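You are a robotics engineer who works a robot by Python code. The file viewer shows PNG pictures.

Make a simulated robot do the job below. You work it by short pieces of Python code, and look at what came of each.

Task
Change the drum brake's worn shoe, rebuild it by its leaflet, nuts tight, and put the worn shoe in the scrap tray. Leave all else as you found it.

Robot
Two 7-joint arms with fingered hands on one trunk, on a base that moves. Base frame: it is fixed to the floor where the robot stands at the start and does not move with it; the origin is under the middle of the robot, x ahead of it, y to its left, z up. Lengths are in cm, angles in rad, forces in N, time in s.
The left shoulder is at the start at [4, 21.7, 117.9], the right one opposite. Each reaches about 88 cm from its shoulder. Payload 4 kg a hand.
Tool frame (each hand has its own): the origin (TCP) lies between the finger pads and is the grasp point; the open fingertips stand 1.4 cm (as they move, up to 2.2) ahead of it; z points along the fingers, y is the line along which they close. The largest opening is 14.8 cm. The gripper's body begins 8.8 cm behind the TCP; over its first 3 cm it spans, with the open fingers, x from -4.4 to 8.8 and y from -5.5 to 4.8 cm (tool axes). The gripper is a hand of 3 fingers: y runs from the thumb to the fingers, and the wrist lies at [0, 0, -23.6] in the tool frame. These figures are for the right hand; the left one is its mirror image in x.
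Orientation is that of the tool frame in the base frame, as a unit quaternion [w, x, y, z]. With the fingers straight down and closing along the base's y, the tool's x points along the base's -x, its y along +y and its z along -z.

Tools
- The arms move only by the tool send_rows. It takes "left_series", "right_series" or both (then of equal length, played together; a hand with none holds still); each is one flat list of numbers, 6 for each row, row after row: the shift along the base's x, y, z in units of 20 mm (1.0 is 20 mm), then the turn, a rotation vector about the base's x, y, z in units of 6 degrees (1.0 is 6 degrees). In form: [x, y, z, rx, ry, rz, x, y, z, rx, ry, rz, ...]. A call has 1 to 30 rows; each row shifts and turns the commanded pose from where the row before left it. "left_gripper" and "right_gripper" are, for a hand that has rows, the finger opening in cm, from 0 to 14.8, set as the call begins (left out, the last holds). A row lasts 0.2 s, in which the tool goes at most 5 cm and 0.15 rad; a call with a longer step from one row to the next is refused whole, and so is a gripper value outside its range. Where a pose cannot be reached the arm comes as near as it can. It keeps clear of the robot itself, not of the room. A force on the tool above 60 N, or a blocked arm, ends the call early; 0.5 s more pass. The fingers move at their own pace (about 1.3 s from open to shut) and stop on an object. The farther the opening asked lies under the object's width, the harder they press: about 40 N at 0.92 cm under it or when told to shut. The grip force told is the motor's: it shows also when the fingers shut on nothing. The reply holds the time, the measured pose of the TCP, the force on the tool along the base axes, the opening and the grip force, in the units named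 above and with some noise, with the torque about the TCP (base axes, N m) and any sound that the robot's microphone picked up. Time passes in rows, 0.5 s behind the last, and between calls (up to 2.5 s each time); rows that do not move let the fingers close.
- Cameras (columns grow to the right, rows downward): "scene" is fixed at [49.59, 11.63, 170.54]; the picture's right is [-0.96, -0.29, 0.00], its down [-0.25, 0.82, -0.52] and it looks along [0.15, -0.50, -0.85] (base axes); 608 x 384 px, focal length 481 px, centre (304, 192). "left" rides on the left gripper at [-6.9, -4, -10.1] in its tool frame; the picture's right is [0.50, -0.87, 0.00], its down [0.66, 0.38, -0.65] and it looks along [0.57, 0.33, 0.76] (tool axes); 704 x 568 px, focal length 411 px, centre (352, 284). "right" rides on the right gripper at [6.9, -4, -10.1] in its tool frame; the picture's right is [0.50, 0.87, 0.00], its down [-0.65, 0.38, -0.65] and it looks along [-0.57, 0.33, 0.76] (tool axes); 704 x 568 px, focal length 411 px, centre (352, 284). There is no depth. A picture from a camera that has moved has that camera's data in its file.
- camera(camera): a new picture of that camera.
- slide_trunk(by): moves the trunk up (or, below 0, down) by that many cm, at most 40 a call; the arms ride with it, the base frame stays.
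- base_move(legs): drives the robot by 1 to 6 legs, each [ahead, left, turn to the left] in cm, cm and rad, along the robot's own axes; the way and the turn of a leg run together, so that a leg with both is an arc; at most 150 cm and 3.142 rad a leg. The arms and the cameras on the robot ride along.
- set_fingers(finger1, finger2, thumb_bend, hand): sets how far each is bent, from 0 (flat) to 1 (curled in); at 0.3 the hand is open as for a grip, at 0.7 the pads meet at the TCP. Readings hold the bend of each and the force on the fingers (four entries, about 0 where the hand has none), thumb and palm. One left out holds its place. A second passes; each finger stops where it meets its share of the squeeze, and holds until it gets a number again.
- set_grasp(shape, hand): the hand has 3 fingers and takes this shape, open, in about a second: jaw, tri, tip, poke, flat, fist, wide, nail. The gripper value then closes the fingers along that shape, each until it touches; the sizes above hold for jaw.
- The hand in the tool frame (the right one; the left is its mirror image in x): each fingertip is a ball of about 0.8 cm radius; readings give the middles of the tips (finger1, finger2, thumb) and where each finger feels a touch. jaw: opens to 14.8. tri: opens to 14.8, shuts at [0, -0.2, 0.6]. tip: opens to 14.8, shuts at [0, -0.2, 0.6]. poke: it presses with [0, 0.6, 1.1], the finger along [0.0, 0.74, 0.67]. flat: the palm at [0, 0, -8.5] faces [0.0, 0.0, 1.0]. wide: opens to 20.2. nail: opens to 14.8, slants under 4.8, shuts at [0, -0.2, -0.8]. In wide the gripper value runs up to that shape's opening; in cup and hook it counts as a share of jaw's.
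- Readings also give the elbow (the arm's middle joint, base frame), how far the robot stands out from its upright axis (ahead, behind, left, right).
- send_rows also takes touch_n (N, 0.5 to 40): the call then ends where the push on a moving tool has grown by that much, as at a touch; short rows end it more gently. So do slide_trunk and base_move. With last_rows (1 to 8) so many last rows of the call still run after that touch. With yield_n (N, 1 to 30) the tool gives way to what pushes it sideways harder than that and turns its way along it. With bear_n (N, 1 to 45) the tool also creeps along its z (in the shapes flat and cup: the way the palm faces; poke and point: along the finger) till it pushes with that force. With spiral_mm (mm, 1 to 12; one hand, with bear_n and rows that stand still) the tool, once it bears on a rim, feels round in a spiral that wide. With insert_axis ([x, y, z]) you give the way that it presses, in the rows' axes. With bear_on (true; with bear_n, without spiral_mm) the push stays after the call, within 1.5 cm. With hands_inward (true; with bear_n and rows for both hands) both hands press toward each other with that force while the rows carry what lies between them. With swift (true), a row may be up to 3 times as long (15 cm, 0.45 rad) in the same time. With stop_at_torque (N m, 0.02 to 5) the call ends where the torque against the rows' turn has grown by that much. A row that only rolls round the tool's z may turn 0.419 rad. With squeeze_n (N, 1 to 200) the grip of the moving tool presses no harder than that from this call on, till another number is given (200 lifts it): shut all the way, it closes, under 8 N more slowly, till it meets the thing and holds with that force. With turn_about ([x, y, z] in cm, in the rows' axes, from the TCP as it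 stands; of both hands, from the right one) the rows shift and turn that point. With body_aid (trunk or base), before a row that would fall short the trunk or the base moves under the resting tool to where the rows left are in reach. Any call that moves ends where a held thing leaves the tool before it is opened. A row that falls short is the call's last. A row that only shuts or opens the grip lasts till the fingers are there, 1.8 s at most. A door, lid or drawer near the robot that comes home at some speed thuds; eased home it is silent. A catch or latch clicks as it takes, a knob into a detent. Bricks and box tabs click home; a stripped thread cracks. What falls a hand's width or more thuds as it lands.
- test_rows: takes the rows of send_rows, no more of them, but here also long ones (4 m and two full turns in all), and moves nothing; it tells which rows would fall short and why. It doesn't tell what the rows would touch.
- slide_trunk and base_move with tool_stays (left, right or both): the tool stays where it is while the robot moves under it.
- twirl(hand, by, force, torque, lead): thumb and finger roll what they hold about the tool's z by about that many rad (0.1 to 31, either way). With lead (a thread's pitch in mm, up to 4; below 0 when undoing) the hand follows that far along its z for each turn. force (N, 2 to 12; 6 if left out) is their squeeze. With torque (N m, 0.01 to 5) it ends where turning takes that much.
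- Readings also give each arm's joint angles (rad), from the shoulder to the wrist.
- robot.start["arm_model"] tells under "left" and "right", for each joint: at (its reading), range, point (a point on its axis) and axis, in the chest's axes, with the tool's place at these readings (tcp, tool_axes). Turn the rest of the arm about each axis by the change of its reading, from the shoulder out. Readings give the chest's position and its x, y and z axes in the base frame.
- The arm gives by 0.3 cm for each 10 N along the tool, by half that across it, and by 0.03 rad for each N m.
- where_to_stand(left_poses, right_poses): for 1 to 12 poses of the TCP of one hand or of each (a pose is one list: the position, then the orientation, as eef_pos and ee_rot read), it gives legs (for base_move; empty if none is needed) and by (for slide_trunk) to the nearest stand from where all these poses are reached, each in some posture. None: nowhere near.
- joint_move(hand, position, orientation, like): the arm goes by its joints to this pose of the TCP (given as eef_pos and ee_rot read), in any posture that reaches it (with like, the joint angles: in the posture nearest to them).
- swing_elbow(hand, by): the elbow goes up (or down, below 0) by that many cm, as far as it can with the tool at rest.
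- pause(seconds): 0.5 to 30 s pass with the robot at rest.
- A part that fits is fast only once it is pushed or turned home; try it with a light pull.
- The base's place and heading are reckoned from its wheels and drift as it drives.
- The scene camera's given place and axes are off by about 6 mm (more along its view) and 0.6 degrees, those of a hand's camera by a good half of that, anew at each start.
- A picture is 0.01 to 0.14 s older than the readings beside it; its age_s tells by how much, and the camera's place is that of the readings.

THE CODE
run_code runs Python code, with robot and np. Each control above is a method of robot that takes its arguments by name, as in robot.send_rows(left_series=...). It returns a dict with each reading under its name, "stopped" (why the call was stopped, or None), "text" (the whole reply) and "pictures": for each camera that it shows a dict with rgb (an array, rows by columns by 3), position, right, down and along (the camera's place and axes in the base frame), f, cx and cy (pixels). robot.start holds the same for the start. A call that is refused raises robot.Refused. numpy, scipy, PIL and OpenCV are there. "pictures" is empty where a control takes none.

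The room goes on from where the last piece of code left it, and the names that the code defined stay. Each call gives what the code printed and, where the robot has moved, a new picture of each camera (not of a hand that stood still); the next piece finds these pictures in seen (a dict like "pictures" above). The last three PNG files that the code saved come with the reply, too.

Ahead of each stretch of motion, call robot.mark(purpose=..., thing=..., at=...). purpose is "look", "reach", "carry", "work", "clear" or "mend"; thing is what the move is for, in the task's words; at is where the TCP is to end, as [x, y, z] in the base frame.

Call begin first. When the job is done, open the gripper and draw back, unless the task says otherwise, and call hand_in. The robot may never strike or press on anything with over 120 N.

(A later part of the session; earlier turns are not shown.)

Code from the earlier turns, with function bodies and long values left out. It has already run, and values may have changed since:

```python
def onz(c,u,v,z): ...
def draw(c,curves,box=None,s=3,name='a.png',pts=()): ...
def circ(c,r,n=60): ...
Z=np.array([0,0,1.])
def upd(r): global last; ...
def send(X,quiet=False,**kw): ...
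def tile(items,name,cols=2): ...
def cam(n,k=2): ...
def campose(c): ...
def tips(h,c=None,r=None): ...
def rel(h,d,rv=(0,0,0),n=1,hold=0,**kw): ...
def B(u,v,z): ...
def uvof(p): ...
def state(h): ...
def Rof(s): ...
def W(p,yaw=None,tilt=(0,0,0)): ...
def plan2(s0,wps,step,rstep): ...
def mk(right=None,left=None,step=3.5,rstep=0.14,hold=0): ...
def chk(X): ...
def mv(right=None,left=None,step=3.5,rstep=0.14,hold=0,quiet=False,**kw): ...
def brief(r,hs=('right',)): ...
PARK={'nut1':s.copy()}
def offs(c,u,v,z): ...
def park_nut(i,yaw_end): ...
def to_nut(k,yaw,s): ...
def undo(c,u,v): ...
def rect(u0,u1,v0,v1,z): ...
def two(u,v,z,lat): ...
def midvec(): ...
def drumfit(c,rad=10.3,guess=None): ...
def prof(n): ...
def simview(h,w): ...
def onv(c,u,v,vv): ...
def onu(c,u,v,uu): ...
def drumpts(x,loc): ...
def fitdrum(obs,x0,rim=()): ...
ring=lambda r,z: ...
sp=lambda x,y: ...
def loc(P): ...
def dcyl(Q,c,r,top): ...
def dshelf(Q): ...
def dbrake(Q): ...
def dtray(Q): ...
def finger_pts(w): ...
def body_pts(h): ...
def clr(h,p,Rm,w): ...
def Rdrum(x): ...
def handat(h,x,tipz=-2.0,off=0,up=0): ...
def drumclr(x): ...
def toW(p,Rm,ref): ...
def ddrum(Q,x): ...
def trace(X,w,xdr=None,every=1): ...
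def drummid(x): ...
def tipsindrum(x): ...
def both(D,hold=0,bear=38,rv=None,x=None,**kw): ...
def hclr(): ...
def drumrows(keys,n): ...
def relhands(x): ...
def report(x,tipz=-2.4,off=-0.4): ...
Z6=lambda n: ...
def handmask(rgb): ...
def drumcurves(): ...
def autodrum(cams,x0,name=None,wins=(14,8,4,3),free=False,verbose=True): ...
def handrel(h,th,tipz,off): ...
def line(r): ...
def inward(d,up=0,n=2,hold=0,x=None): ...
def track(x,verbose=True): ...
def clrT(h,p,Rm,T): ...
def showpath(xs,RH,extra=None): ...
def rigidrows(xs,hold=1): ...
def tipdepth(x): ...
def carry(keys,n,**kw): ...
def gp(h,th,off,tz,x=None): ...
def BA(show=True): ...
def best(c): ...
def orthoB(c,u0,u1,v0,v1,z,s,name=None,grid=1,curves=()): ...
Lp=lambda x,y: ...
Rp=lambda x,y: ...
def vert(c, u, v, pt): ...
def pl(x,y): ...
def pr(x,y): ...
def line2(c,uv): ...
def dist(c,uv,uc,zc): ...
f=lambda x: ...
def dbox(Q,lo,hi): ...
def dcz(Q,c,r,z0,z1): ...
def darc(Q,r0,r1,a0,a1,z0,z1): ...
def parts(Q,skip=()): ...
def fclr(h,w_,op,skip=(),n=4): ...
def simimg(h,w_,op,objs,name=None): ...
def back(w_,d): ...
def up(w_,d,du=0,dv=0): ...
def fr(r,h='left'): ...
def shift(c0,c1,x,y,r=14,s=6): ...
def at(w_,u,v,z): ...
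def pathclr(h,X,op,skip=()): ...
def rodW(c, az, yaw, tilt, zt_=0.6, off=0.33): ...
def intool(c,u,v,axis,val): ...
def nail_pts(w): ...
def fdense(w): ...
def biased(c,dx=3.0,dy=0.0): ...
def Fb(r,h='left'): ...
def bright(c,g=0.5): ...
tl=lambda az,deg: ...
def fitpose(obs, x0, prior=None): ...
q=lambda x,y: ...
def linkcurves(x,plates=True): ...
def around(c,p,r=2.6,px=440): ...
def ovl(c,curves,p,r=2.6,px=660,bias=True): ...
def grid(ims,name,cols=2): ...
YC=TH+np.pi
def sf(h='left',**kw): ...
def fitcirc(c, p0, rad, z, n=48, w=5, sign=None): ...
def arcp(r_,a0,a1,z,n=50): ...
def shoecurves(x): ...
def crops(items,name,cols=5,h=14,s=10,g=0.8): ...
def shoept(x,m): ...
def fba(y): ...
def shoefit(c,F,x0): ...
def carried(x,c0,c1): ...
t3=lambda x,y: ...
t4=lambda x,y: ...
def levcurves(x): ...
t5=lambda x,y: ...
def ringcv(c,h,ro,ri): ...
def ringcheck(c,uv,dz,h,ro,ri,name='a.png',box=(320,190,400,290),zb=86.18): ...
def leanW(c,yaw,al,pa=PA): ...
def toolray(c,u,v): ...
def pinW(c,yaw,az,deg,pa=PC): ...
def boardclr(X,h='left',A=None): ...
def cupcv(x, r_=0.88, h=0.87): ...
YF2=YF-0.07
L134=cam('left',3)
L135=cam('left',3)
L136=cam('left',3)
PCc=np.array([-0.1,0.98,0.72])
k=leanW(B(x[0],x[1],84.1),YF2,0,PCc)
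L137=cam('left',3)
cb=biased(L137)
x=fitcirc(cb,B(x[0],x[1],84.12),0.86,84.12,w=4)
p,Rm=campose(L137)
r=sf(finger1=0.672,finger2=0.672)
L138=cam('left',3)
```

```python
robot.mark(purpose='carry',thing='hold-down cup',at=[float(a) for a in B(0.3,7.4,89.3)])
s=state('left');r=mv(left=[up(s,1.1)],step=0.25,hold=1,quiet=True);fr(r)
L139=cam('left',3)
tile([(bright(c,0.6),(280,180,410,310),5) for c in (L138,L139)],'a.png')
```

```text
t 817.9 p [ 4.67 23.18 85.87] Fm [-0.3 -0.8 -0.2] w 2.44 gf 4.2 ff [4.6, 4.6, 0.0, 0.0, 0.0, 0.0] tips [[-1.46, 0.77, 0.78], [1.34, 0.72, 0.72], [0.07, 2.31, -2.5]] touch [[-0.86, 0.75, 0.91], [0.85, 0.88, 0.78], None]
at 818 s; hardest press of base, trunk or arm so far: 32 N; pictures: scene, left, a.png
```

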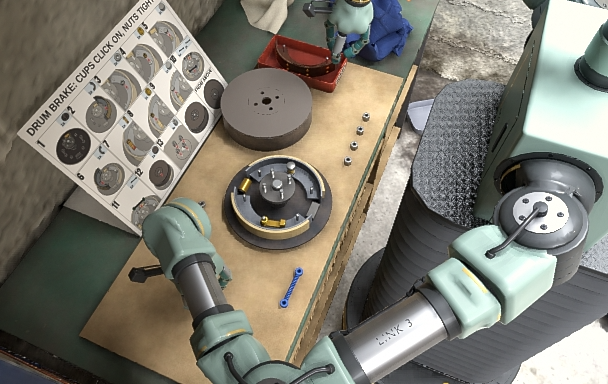

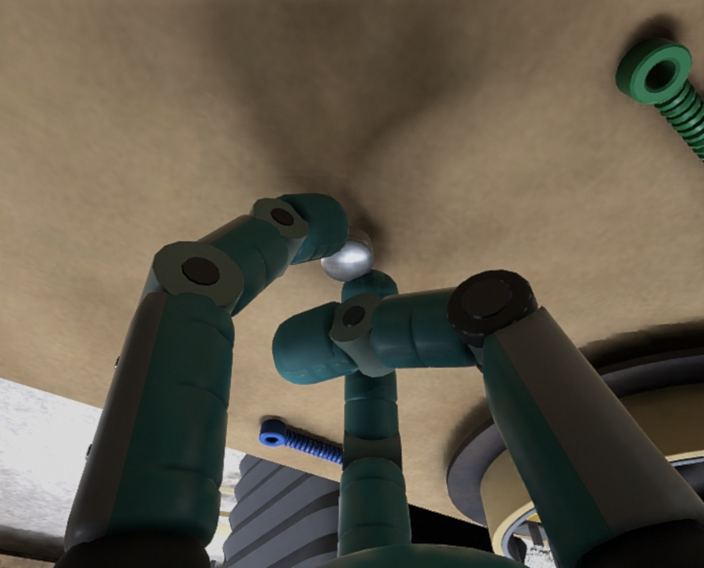

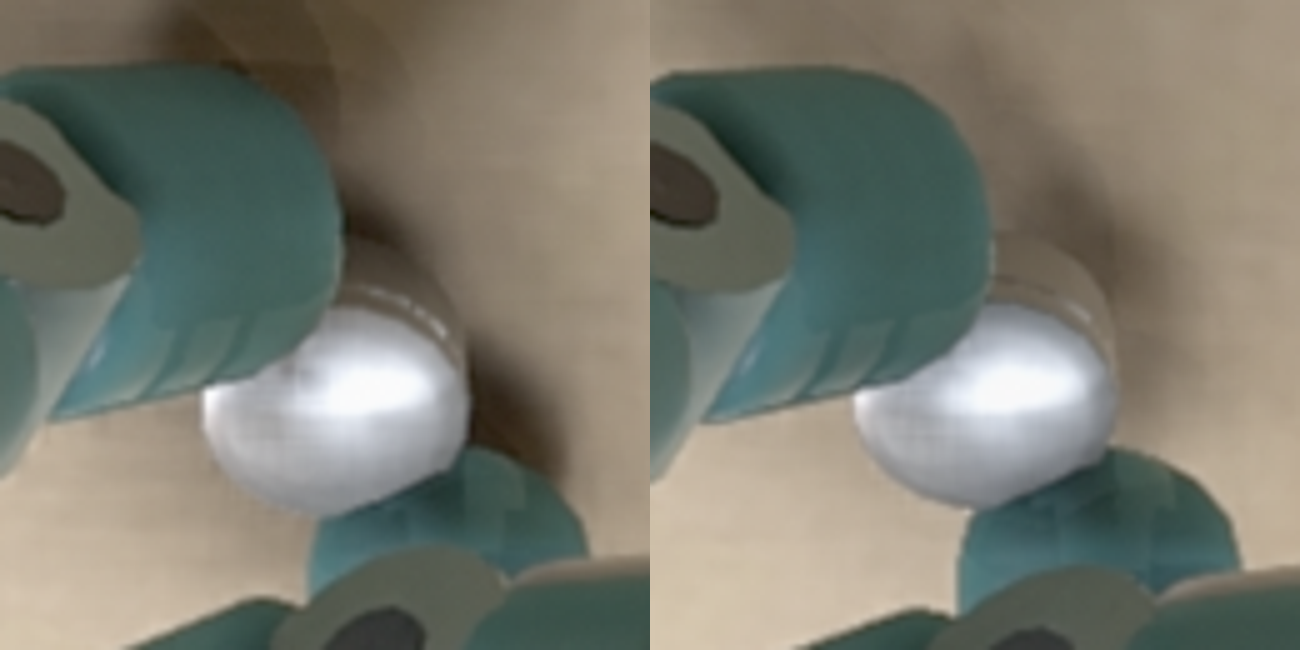

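```python
ks=[W(B(3.8,21.5,86.2),1.7),W(B(2,17.5,87.2),2.5),W(B(0.7,13,89.9),2.93),W(B(0.22,7.45,90.6),YC)]
X=mk(left=ks,step=1.5,rstep=0.13,hold=2);print(len(X['left']),chk(X)[:60]);pathclr('left',X,1.8,skip=('cupL',))
r=send({'left':X['left'][:12]},quiet=True);fr(r)
if not r['stopped'] and min(r['left_finger forces'][:2])>3.5:
    r=send({'left':X['left'][12:]},quiet=True);fr(r)
L140=cam('left',4);ringcheck(L140,(346.6,261.5),0.76,0.87,0.87,0.3,box=(305,185,395,295),zb=87.15)
```

```text
23 every row is in reach
left fingertips at the last pose, as n
23 rows [('rimL', (0.9, 18)), ('knob', (2.06, 20)), ('flange', (2.1, 20)), ('studs', (2.65, 22))]
t 820.8 p [ 2.23 17.9  87.02] Fm [0.1 0.1 0.5] w 2.44 gf 3.9 ff [4.4, 4.5, 0.0, 0.0, 0.0, 0.0] tips [[-1.46, 0.77, 0.78], [1.34, 0.72, 0.72], [0.07, 2.31, -2.5]] touch [[-0.79, 0.87, 0.93], [0.88, 0.79, 0.88], None] 
t 823.3 p [ 0.24  7.34 90.58] Fm [ 0.2 -0.1 -0.3] w 2.44 gf 4.2 ff [4.3, 4.4, 0.0, 0.0, 0.1, 0.0] tips [[-1.46, 0.77, 0.78], [1.34, 0.72, 0.72], [0.07, 2.31, -2.5]] touch [[-0.86, 0.75, 0.86], [0.88, 0.77, 0.83], None] 
top [ 0.16  6.59 89.97]
at 823 s; hardest press of base, trunk or arm so far: 32 N; pictures: scene, left, a.png
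```

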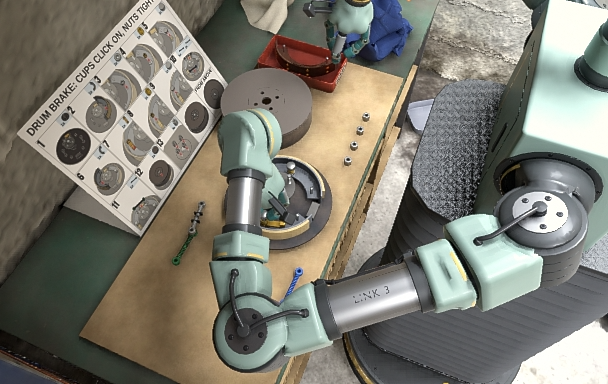

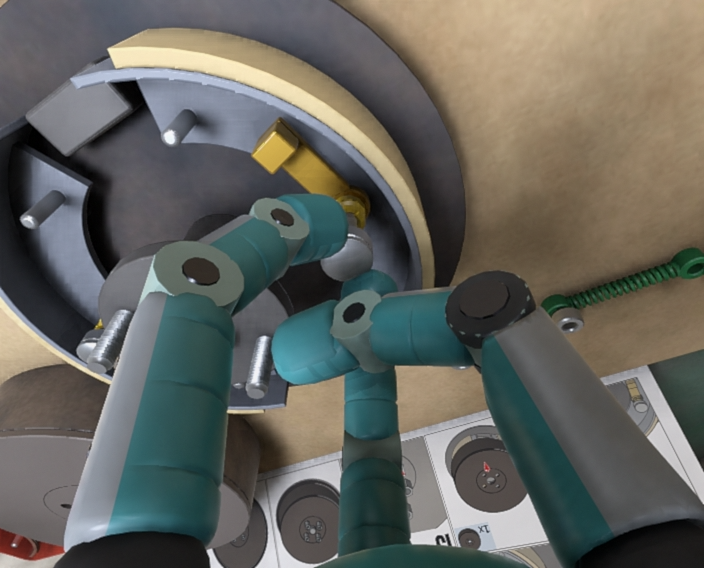

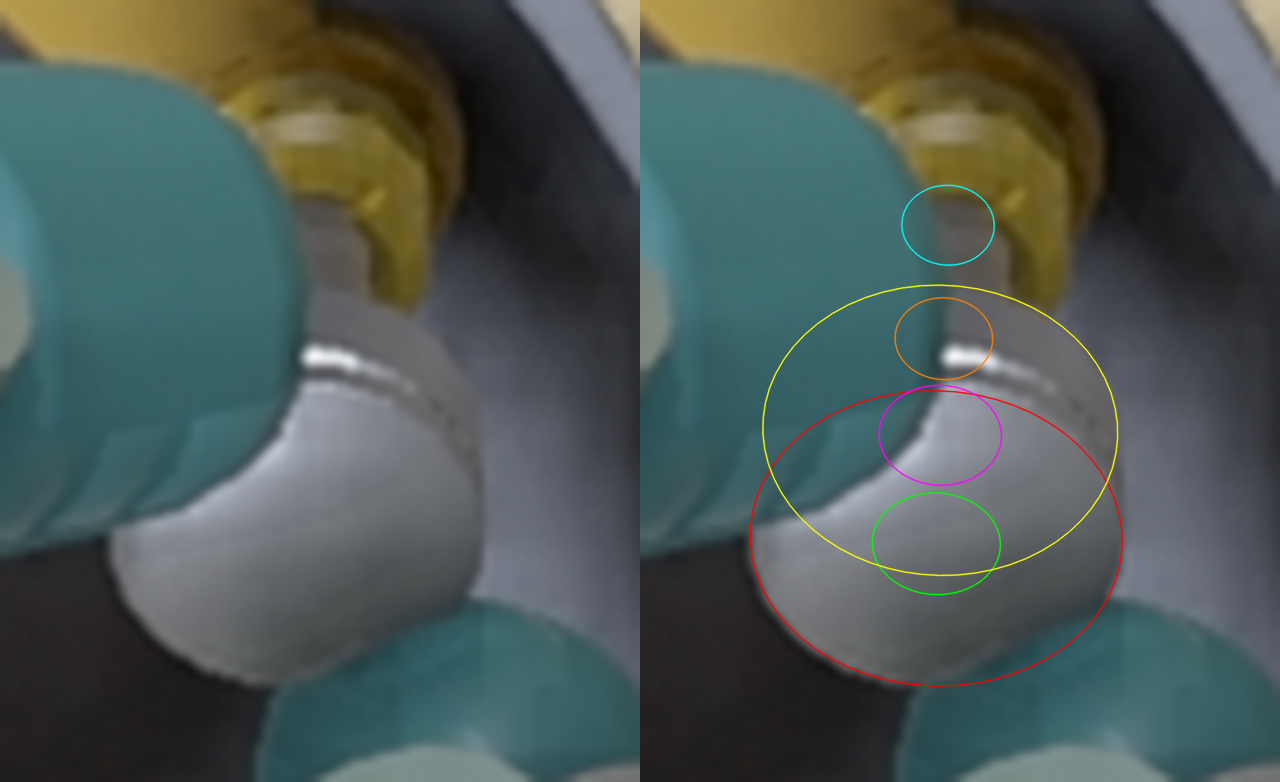

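```python
s=state('left');r=mv(left=[up(s,-0.62,0.12,0.0)],step=0.3,hold=2,quiet=True);fr(r)
def cupcheck(c,uv=(346.6,261.5),dz=0.76,name='a.png',box=(305,185,395,295)):
    cb=biased(c);p,Rm=campose(c);top=uvof(onz(cb,*uv,p[2]-dz));print('top',top.round(2))
    cv=[circ(B(*top),0.87),circ(B(top[0],top[1],top[2]-0.87),0.87),circ(B(top[0],top[1],86.18),0.82),circ(B(top[0],top[1],87.12),0.67),circ(B(top[0],top[1],87.12),0.3),circ(B(top[0],top[1],88.25),0.3)]
    s_=640/(box[2]-box[0]);grid([draw(biased(bright(c,0.7)),[],box,s_,None),draw(biased(bright(c,0.7)),cv,box,s_,None)],name)
L141=cam('left',4);cupcheck(L141)
```

```text
t 824.5 p [ 0.32  7.36 89.98] Fm [-0.1  0.1  0.2] w 2.44 gf 4.6 ff [5.0, 4.5, 0.0, 0.0, 0.1, 0.0] tips [[-1.46, 0.77, 0.78], [1.34, 0.72, 0.72], [0.07, 2.31, -2.5]] touch [[-0.84, 0.71, 0.88], [1.03, 0.79, 0.88], None] 
top [ 0.24  6.6  89.18]
at 825 s; hardest press of base, trunk or arm so far: 32 N; pictures: scene, left, a.png
```

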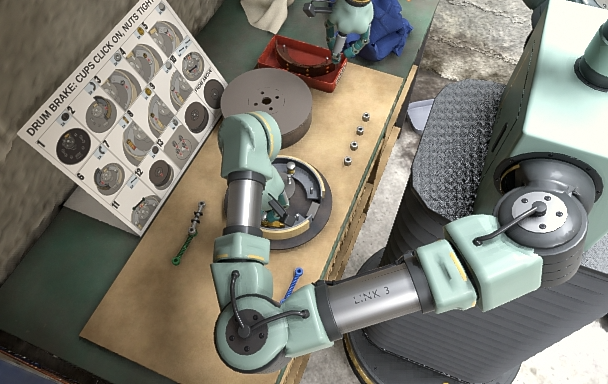

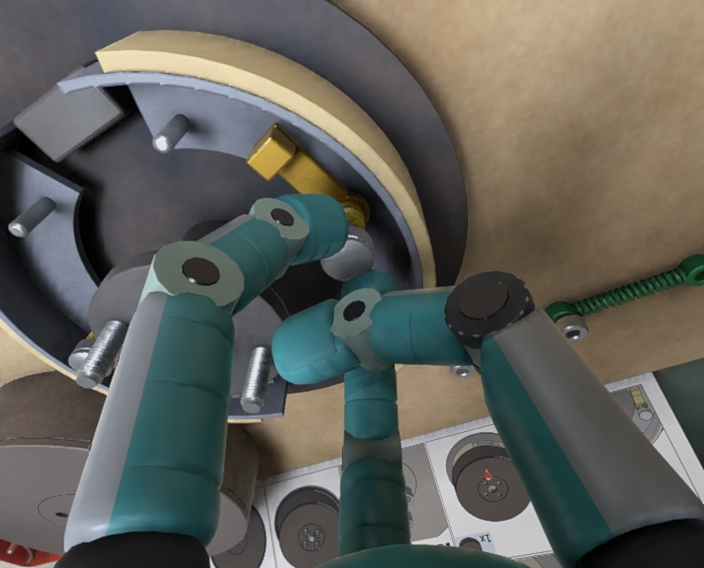

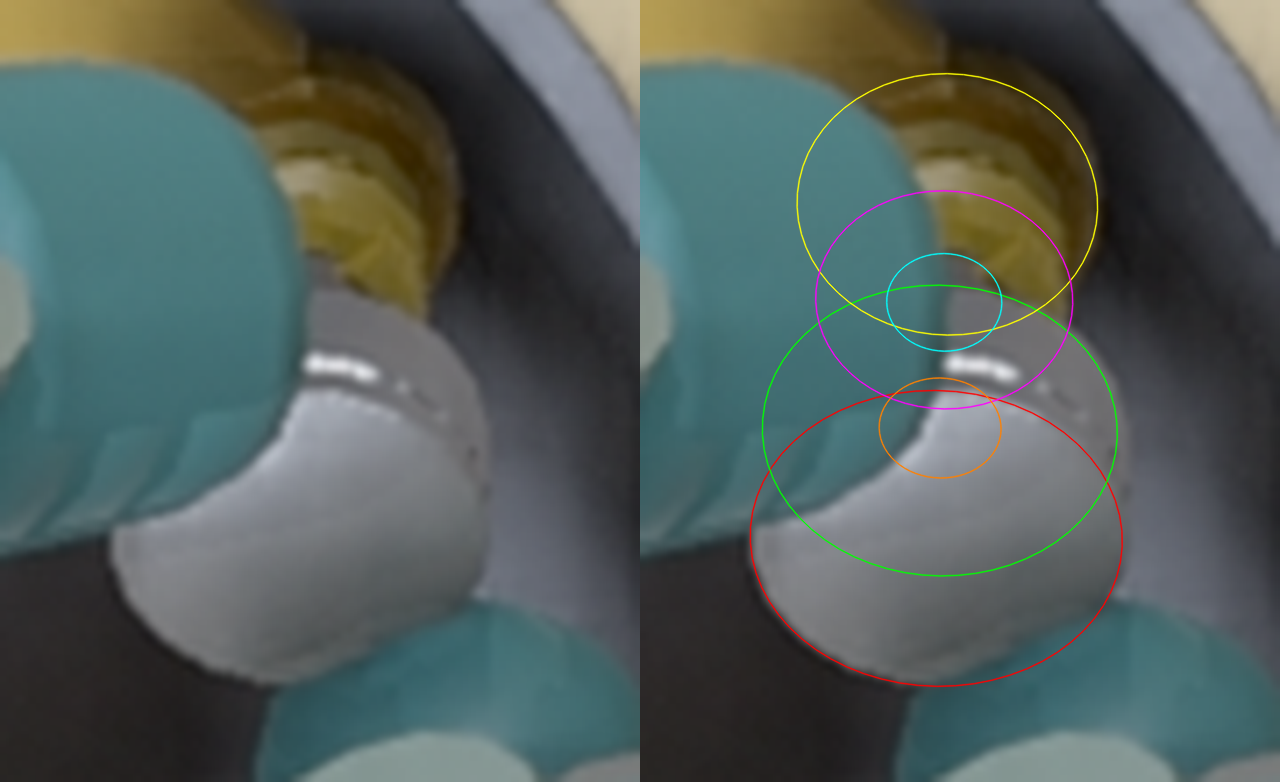

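```python
s=state('left');r=mv(left=[up(s,-0.7)],step=0.1,hold=1,quiet=True,touch_n=2.0);fr(r);print(r['text'].split('\n')[0][:200])
L142=cam('left',4);cupcheck(L142)
```

```text
t 826.3 p [ 0.38  7.39 89.76] Fm [-0.3 -0.   1.3] w 2.37 gf 3.4 ff [4.1, 3.9, 0.0, 0.0, 0.0, 0.1] tips [[-1.32, 0.81, 0.71], [1.21, 0.68, 0.62], [0.07, 2.31, -2.5]] touch [[-0.82, 0.72, 0.87], [0.83, 0.83, 1.25], None] stopped in row 6 (left hand): the force on the tool changed by as much as was asked; the commanded pose now lies on the row's line, as far along as the tool got
time_s: 826.3
top [ 0.19  6.56 88.9 ]
at 826 s; hardest press of base, trunk or arm so far: 32 N; pictures: scene, a.png
```

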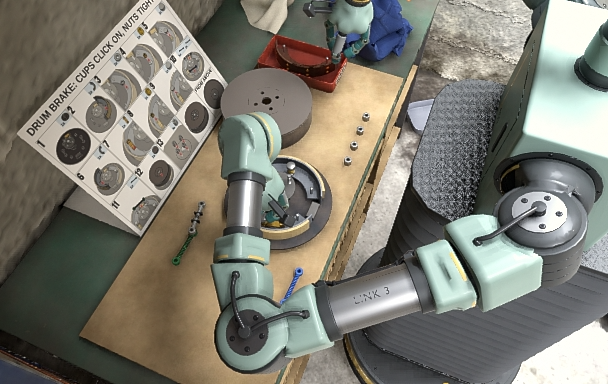

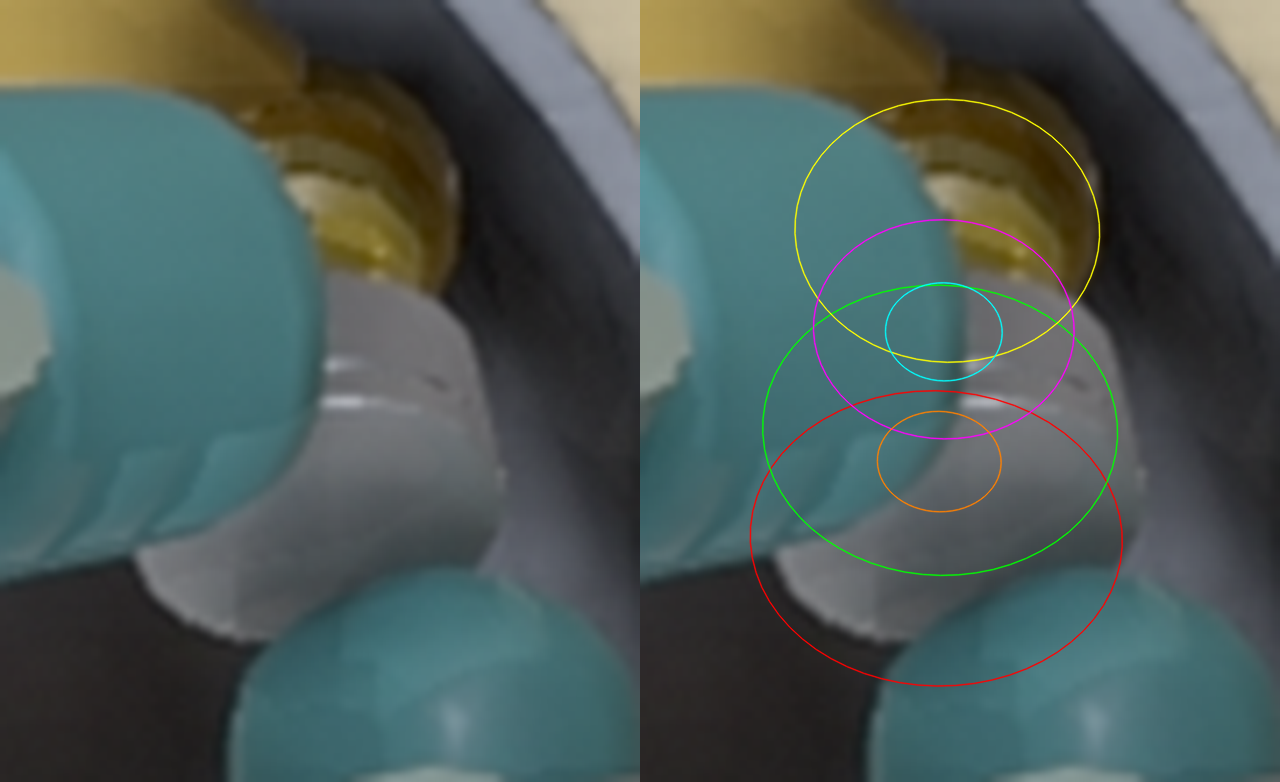

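```python
s=state('left');r=mv(left=[up(s,0.03,-0.2,0.04)],step=0.1,hold=1,quiet=True);fr(r)
L143=cam('left',4);cupcheck(L143)
```

```text
t 827.3 p [ 0.17  7.45 89.83] Fm [ 1.9 -0.4  3.3] w 2.33 gf 4.2 ff [2.9, 4.7, 0.0, 0.1, 0.1, 0.0] tips [[-1.32, 0.81, 0.71], [1.24, 0.7, 0.73], [0.07, 2.31, -2.5]] touch [[-0.69, 0.84, 0.95], [0.88, 0.89, 1.31], None] 
top [ 0.14  6.62 88.93]
at 827 s; hardest press of base, trunk or arm so far: 32 N; pictures: scene, a.png
```

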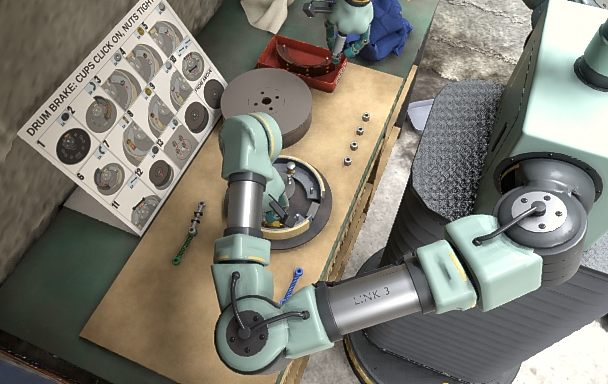

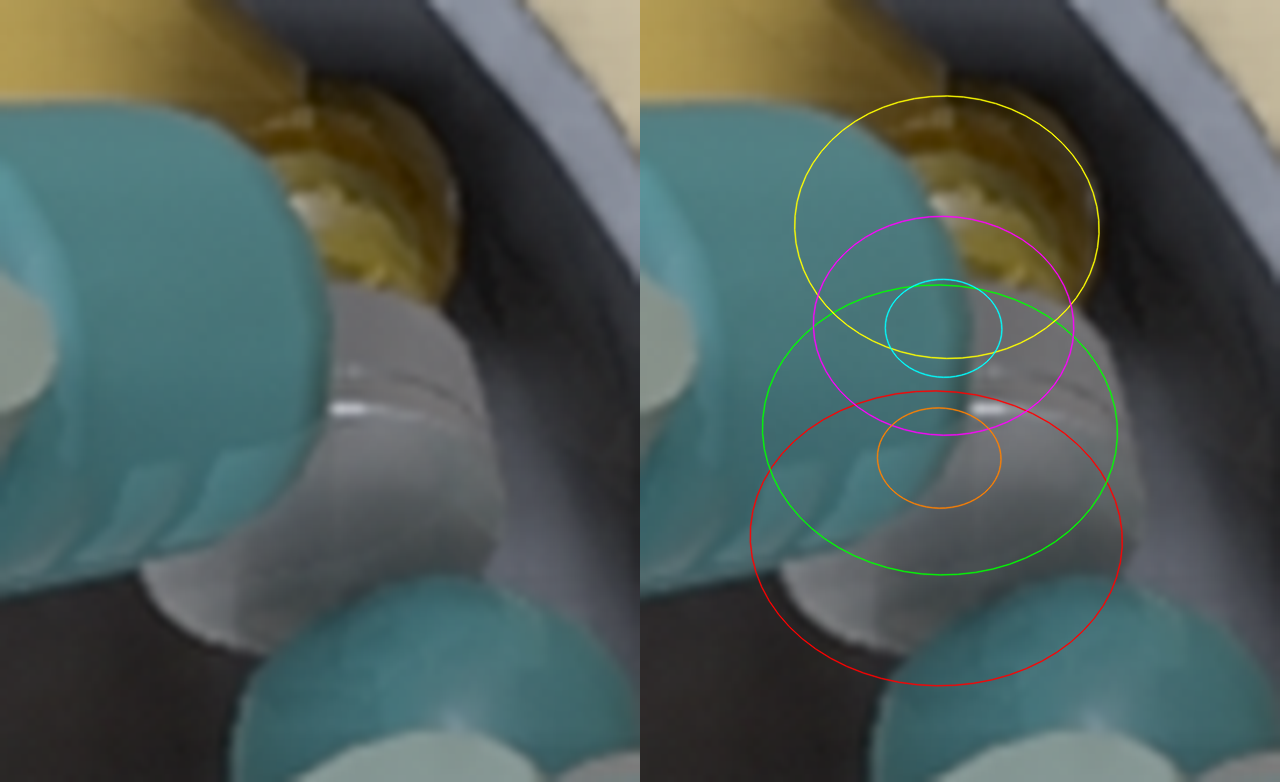

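```python
s=state('left');r=mv(left=[up(s,0.1,0.1,0)],step=0.2,quiet=True)
r=sf(finger1=0.615,finger2=0.615)
L144=cam('left',4)
cb=biased(L144);x=fitcirc(cb,B(0.2,6.55,88.65),0.87,88.65,w=5);print(x.round(2))
ims=[draw(biased(bright(L144,0.7)),[],(305,185,395,295),7,None),draw(biased(bright(L144,0.7)),[circ(B(x[0],x[1],88.65),0.87),circ(B(x[0],x[1],87.78),0.87),circ(B(x[0],x[1],86.18),0.82)],(305,185,395,295),7,None)];grid(ims,'a.png')
```

```text
t 829.6 p [ 0.22  7.51 89.82] Fm [-0.7 -0.2 -0.1] w 2.4 gf 0.0 ff [0.1, 0.1, 0.0, 0.0, 0.1, 0.0] tips [[-2.07, 1.33, 0.54], [2.07, 1.23, 0.56], [0.07, 2.31, -2.5]] touch None 
  bend [0.61, 0.61, 0.93] fingers
[0.19 6.68 0.88]
at 830 s; hardest press of base, trunk or arm so far: 32 N; pictures: scene, a.png
```

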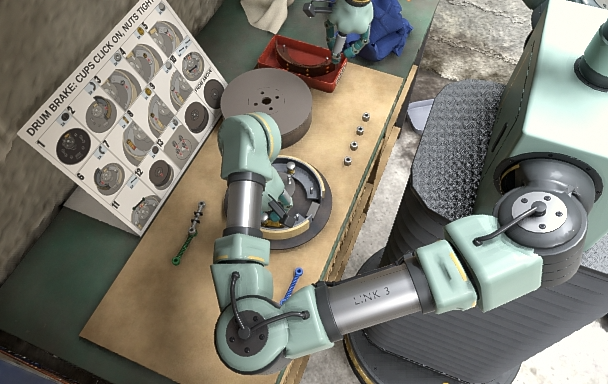

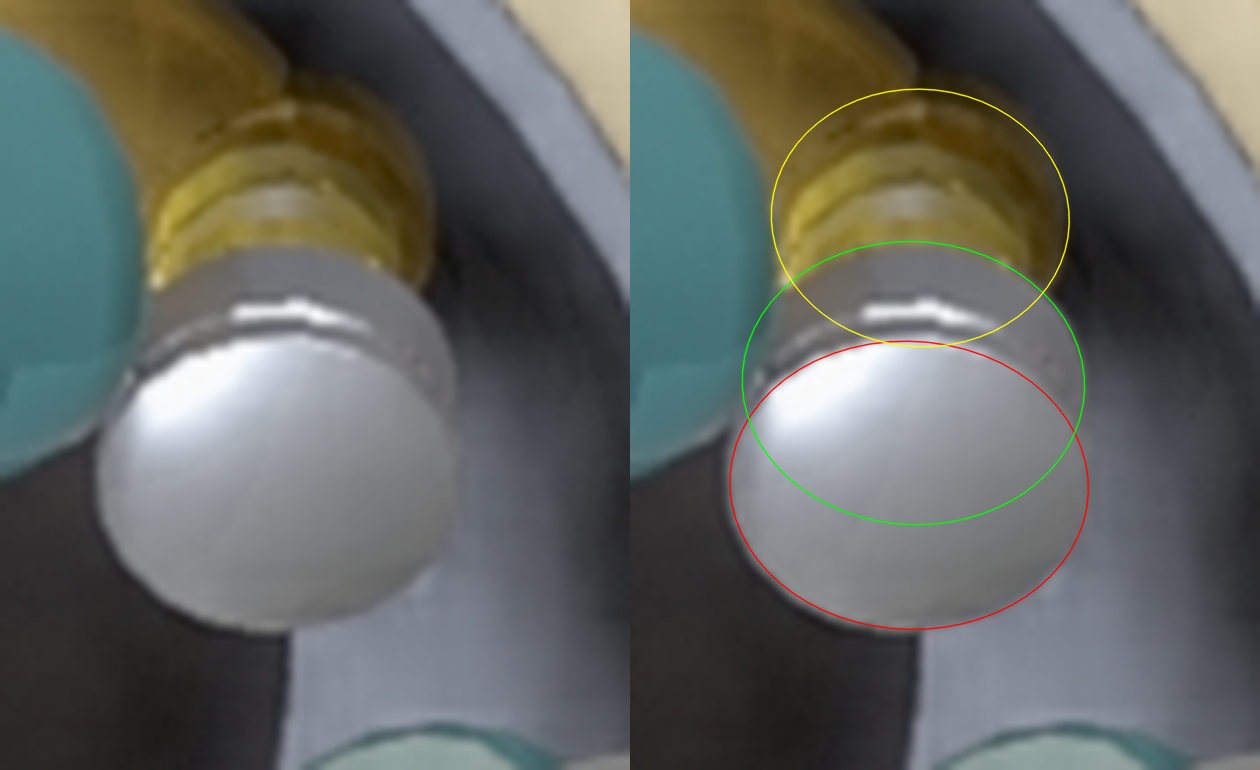

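```python
s=state('left')
robot.mark(purpose='work',thing='hold-down cup (pressing it on)',at=[float(a) for a in B(0.2,6.9,89.9)])
r=mv(left=[up(s,0.8,0,-0.2),up(s,0.85,0.0,-0.52)],step=0.5,quiet=True,squeeze_n=60)
r=sf(finger1=0.715,finger2=0.715)
L145=cam('left',3);print([uvof(t).round(2) for t in tips('left',L145)])
draw(biased(bright(L145,0.7)),[circ(B(0.19,6.66,88.65),0.87)],(280,165,420,315),6,'a.png');
```

```text
t 832.0 p [ 0.3   6.91 90.69] Fm [-0.1  0.3  0.1] w 2.15 gf 0.1 ff [0.0, 0.1, 0.0, 0.0, 0.0, 0.0] tips [[-0.65, 0.32, 0.51], [0.69, 0.3, 0.56], [0.0, 2.27, -2.47]] touch None 
  bend [0.7, 0.7, 0.96] fingers
[array([-0.32,  6.71, 90.15]), array([ 1.02,  6.73, 90.09]), array([ 0.34,  4.75, 93.12])]
at 832 s; hardest press of base, trunk or arm so far: 32 N; pictures: scene, left, a.png
```

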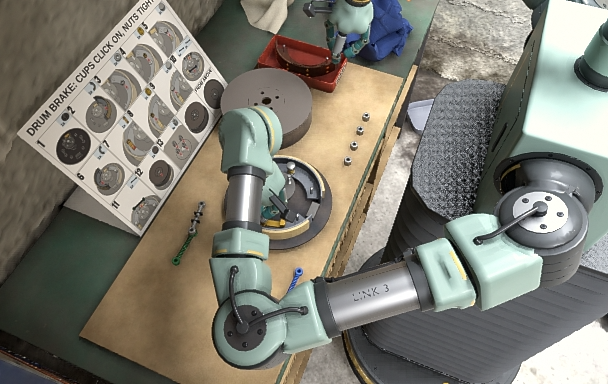

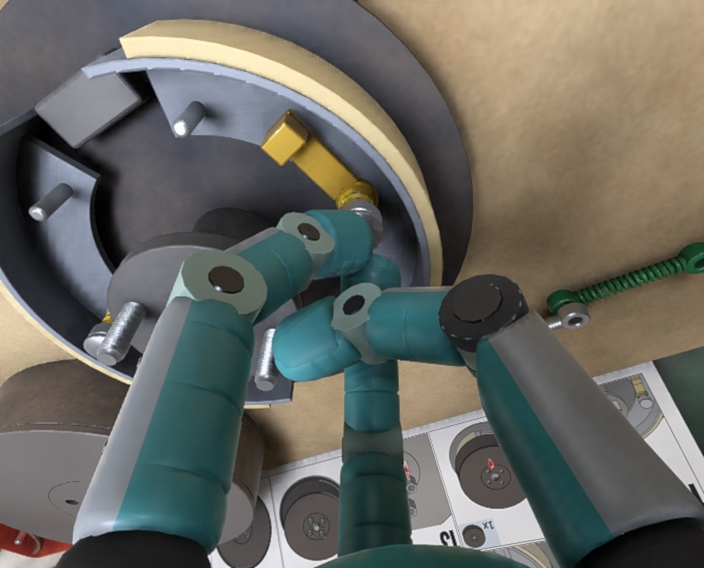

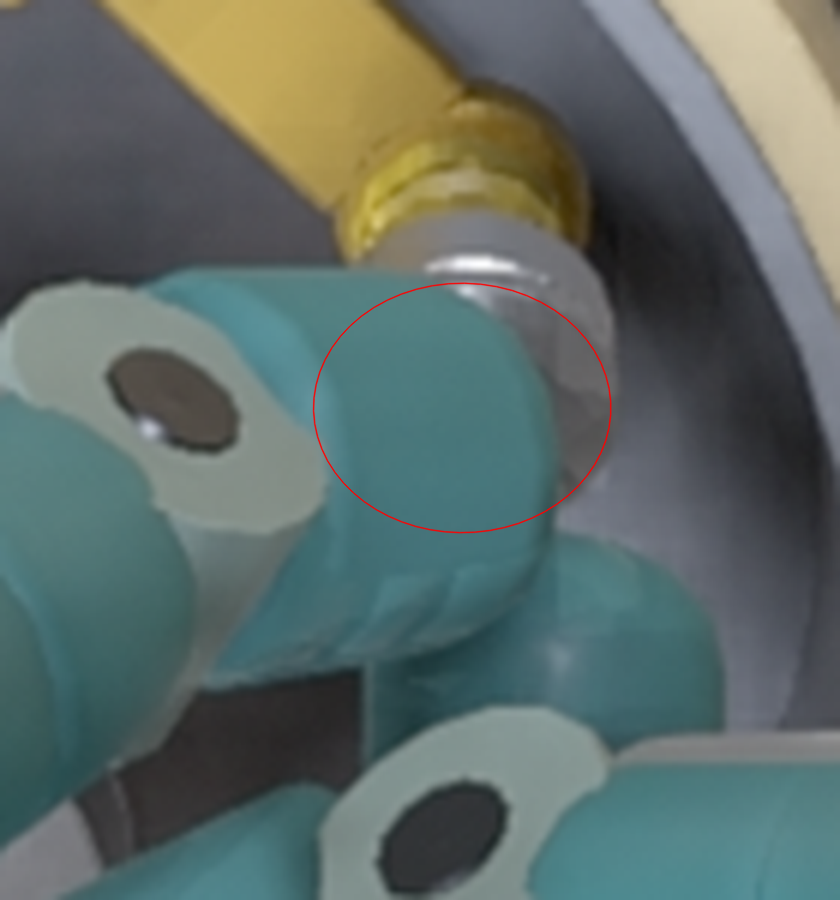

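```python
s=state('left');w=up(s,-0.25,0.55,-0.22)
r=mv(left=[w],step=0.4,quiet=True)
r=mv(left=[up(w,-1.1)],step=0.1,quiet=True,touch_n=12);fr(r);print([l for l in r['text'].split('\n') if any(k in l.lower() for k in ('sound','heard','click','micro'))]);print(uvof(state('left')[:3]).round(2),[k for k in r.keys() if 'left' not in k and 'right' not in k])
L146=cam('left',3);print([uvof(t).round(2) for t in tips('left',L146)])
draw(biased(bright(L146,0.7)),[circ(B(0.19,6.66,88.5),0.87)],(270,165,410,315),6,'a.png');
```

```text
t 836.5 p [ 0.83  6.7  90.03] Fm [0.  0.9 2.9] w 2.21 gf 2.6 ff [4.8, 0.1, 0.0, 0.0, 0.0, 0.0] tips [[-0.61, 0.4, 0.55], [0.77, 0.35, 0.53], [0.0, 2.33, -2.56]] touch [[-0.25, 0.2, 1.25], None, None] stopped in row 14 (left hand): the force on the tool changed by as much as was asked; the commanded pose now lies on the row's line, as far along as the tool got heard: snap
['heard: snap']
[ 0.77  6.82 89.81] ['stopped', 'text', 'time_s', 'robot x, y, heading', 'stands out', 'chest position', 'chest axes', 'heard', 'hardest press of base, trunk or arm so far', 'stops so far', 'pictures']
[array([ 0.35,  6.42, 89.4 ]), array([ 1.73,  6.47, 89.42]), array([ 0.97,  4.48, 92.51])]
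at 836 s; hardest press of base, trunk or arm so far: 32 N; pictures: scene, left, a.png
```

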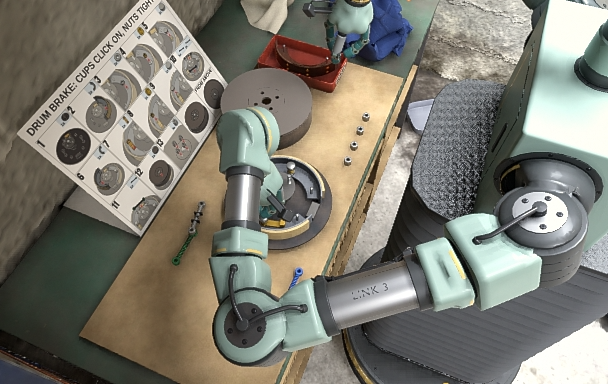

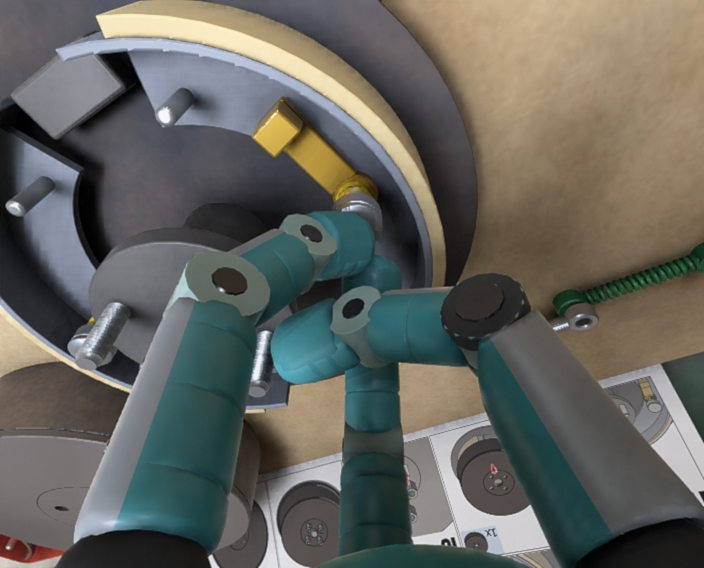

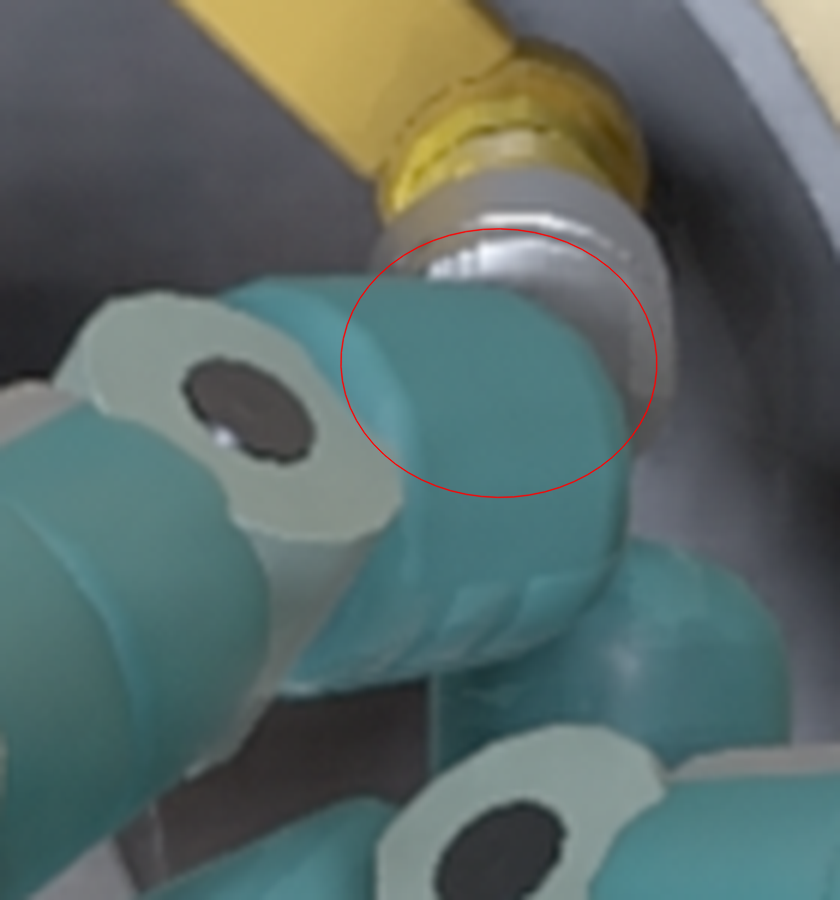

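```python
s=state('left')
robot.mark(purpose='work',thing='hold-down cup (light pull check)',at=[float(a) for a in B(0.27,7.5,89.0)])
r=mv(left=[up(s,0.7,-0.2,0.2)],step=0.5,quiet=True,squeeze_n=10)
r=sf(finger1=0.62,finger2=0.62)
r=mv(left=[W(B(0.25,7.55,90.1),YC),W(B(0.25,7.6,89.0),YC)],step=0.5,hold=1,quiet=True,touch_n=3);fr(r)
L147=cam('left',3);cb=biased(L147);x=fitcirc(cb,B(0.2,6.65,88.5),0.87,88.5,w=5);p,Rm=campose(L147);print('cup',x.round(2),'in tool',((B(x[0],x[1],88.5)-p)@Rm).round(2))
draw(biased(bright(L147,0.7)),[circ(B(x[0],x[1],88.5),0.87),circ(B(x[0],x[1],87.63),0.87),circ(B(x[0],x[1],86.18),0.82)],(280,190,420,330),6,'a.png');
```

```text
t 839.0 p [ 0.53  7.03 90.42] Fm [-0.3  0.2 -0.1] w 2.49 gf 0.0 ff [0.0, 0.0, 0.0, 0.0, 0.0, 0.0] tips [[-1.86, 1.1, 0.52], [1.82, 1.09, 0.59], [-0.05, 2.31, -2.79]] touch None 
  bend [0.63, 0.63, 0.95] fingers
t 841.7 p [ 0.16  7.84 88.88] Fm [ 0.5 -0.4  0.5] w 2.43 gf 0.0 ff [0.0, 0.1, 0.0, 0.0, 0.0, 0.0] tips [[-1.98, 1.09, 0.56], [2.01, 1.12, 0.56], [0.07, 2.3, -2.58]] touch None 
cup [0.19 6.58 0.89] in tool [0.12 1.03 0.36]
at 842 s; hardest press of base, trunk or arm so far: 32 N; pictures: scene, left, a.png
```

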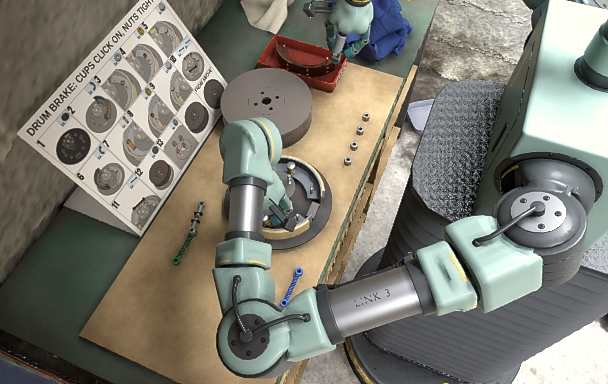

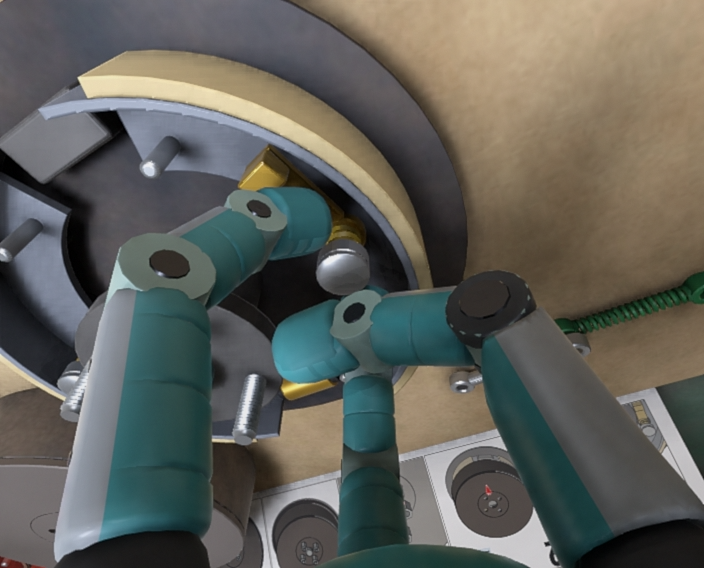

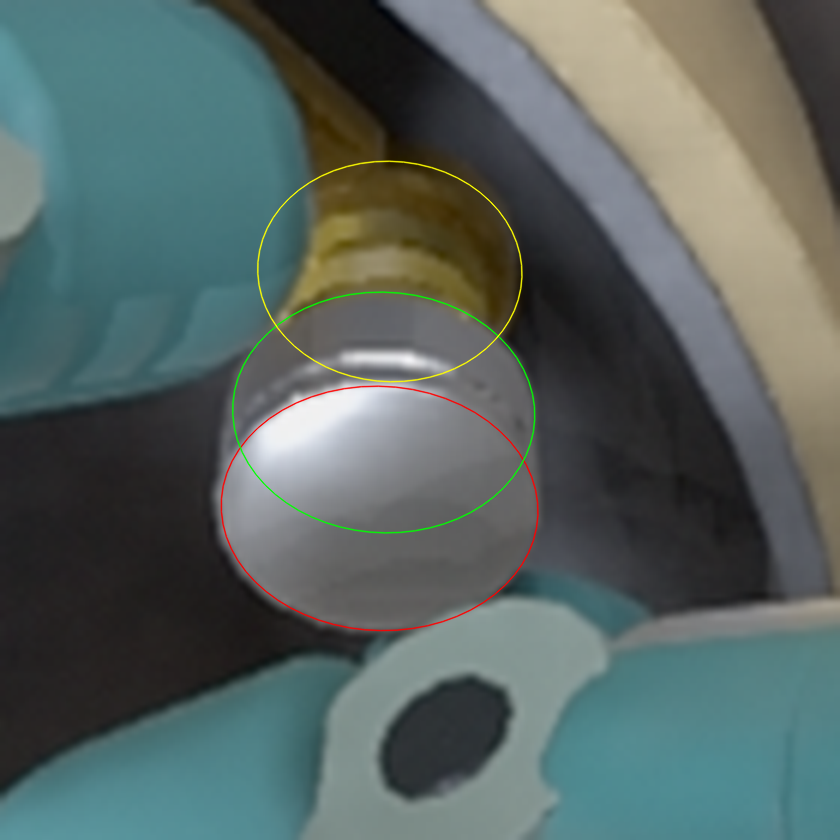

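```python
r=sf(finger1=0.67,finger2=0.67)
f0=Fb(r)[2];L148=cam('left',2)
for i in range(4):
    r=rel('left',Z*0.08,n=1,hold=2,quiet=True);fr(r)
    if Fb(r)[2]<-1.8 or r['stopped']: break
L149=cam('left',2)
tile([(bright(c,0.7),(280,190,420,330),4.8) for c in (L148,L149)],'a.png')
```

```text
t 843.0 p [ 0.21  7.83 88.89] Fm [ 0.7 -0.2  0. ] w 2.37 gf 3.8 ff [3.1, 4.1, 0.0, 0.0, 0.0, 0.1] tips [[-1.36, 0.72, 0.66], [1.59, 0.74, 0.72], [0.0, 2.35, -2.59]] touch [[-0.64, 0.78, 0.7], [1.0, 0.94, 0.71], None] 
  bend [0.66, 0.64, 0.93] fingers
t 844.0 p [ 0.19  7.8  88.93] Fm [ 0.4  0.5 -0.4] w 2.38 gf 4.4 ff [4.7, 5.1, 0.1, 0.1, 0.1, 0.0] tips [[-1.36, 0.72, 0.66], [1.59, 0.74, 0.72], [0.0, 2.35, -2.59]] touch [[-0.67, 0.82, 0.73], [0.99, 1.03, 0.76], None] 
t 845.4 p [-0.02  7.56 88.97] Fm [-0.   1.  -0.7] w 2.41 gf 4.5 ff [4.8, 4.6, 0.1, 0.0, 0.0, 0.0] tips [[-1.36, 0.72, 0.66], [1.49, 0.78, 0.8], [0.0, 2.35, -2.59]] touch [[-0.83, 0.74, 0.68], [0.93, 0.93, 0.81], None] 
t 846.1 p [ 0.    7.56 89.01] Fm [-0.2  0.8 -2.6] w 2.42 gf 4.7 ff [4.6, 4.4, 0.0, 0.1, 0.1, 0.1] tips [[-1.42, 0.72, 0.71], [1.49, 0.78, 0.8], [0.0, 2.35, -2.59]] touch [[-0.77, 0.8, 0.69], [1.06, 0.84, 0.8], None]
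at 846 s; hardest press of base, trunk or arm so far: 32 N; pictures: scene, a.png
```

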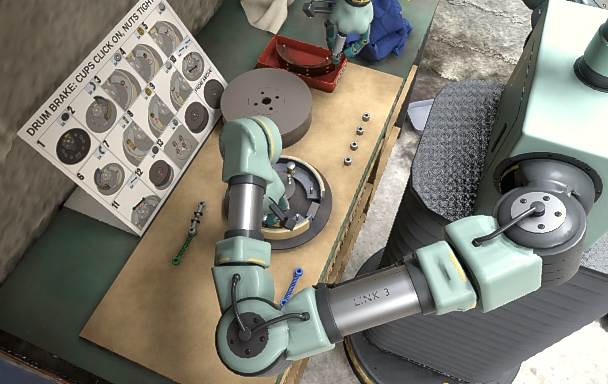

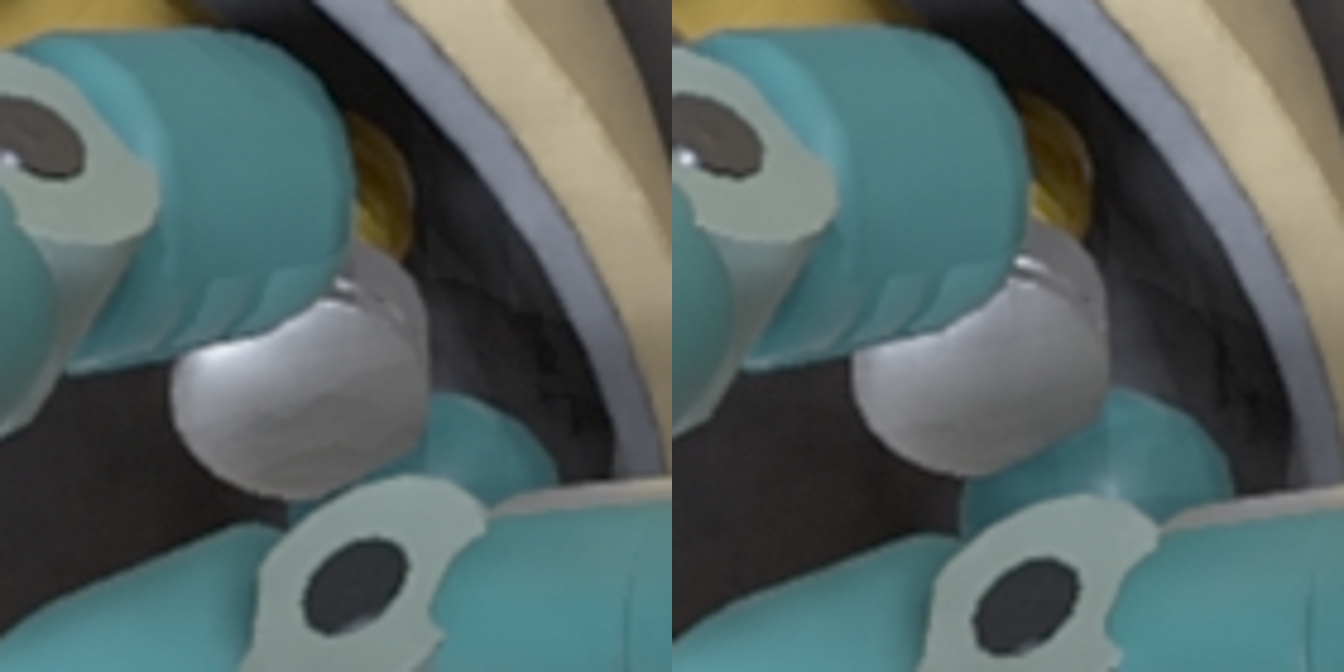

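```python
robot.mark(purpose='clear',thing='hold-down cup',at=[float(a) for a in B(0,7.7,91)])
r=rel('left',-Z*0.15,n=1,quiet=True)
r=sf(finger1=0.615,finger2=0.615)
s=state('left');g=PARK['blue'].copy();print(uvof(g[:3]),g[3:])
r=mv(left=[up(s,2.2)],step=1.1,quiet=True,squeeze_n=200)
L150=cam('left',2)
robot.mark(purpose='reach',thing='blue return spring',at=[float(a) for a in g[:3]])
r=mv(left=[W(B(-4,12.5,91.3),2.8),W(B(-8.8,16.6,90.2),2.47)],step=2.4,quiet=True);fr(r)
r=upd(robot.set_grasp(shape='nail',hand='left'));fr(r)
L151=cam('left',3);cb=biased(L151)
orthoB(cb,-13,-5,11,22,84.05,80,'a.png')
draw(biased(bright(L150,0.7)),[],(0,0,520,420),2.4,'b.png');
```

```text
t 847.8 p [ 0.21  7.51 89.2 ] Fm [-0.2  0.4 -0.5] w 2.39 gf 0.0 ff [0.0, 0.0, 0.0, 0.0, 0.1, 0.1] tips [[-2.09, 1.19, 0.6], [2.15, 1.2, 0.59], [0.0, 2.32, -2.44]] touch None 
  bend [0.61, 0.61, 0.94] fingers
[-9.02 16.54 83.37] [ 2.47  0.   -0.05  0.  ]
t 851.2 p [-8.97 16.51 90.26] Fm [-0.4 -0.1 -0.1] w 2.41 gf 0.0 ff [0.1, 0.0, 0.1, 0.1, 0.0, 0.0] tips [[-2.08, 1.31, 0.58], [2.15, 1.2, 0.59], [-0.05, 2.32, -2.35]] touch None 
t 852.1 p [-8.95 16.51 90.25] Fm [ 1.2 -0.1  0.1] w 13.91 gf 0.1 ff [0.1, 0.1, 0.0, 0.1, 0.1, 0.0] tips [[-6.93, 3.93, 0.72], [7.02, 4.01, 0.64], [-0.03, -7.86, 0.63]] touch None
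at 852 s; hardest press of base, trunk or arm so far: 32 N; pictures: scene, left, a.png, b.png
```

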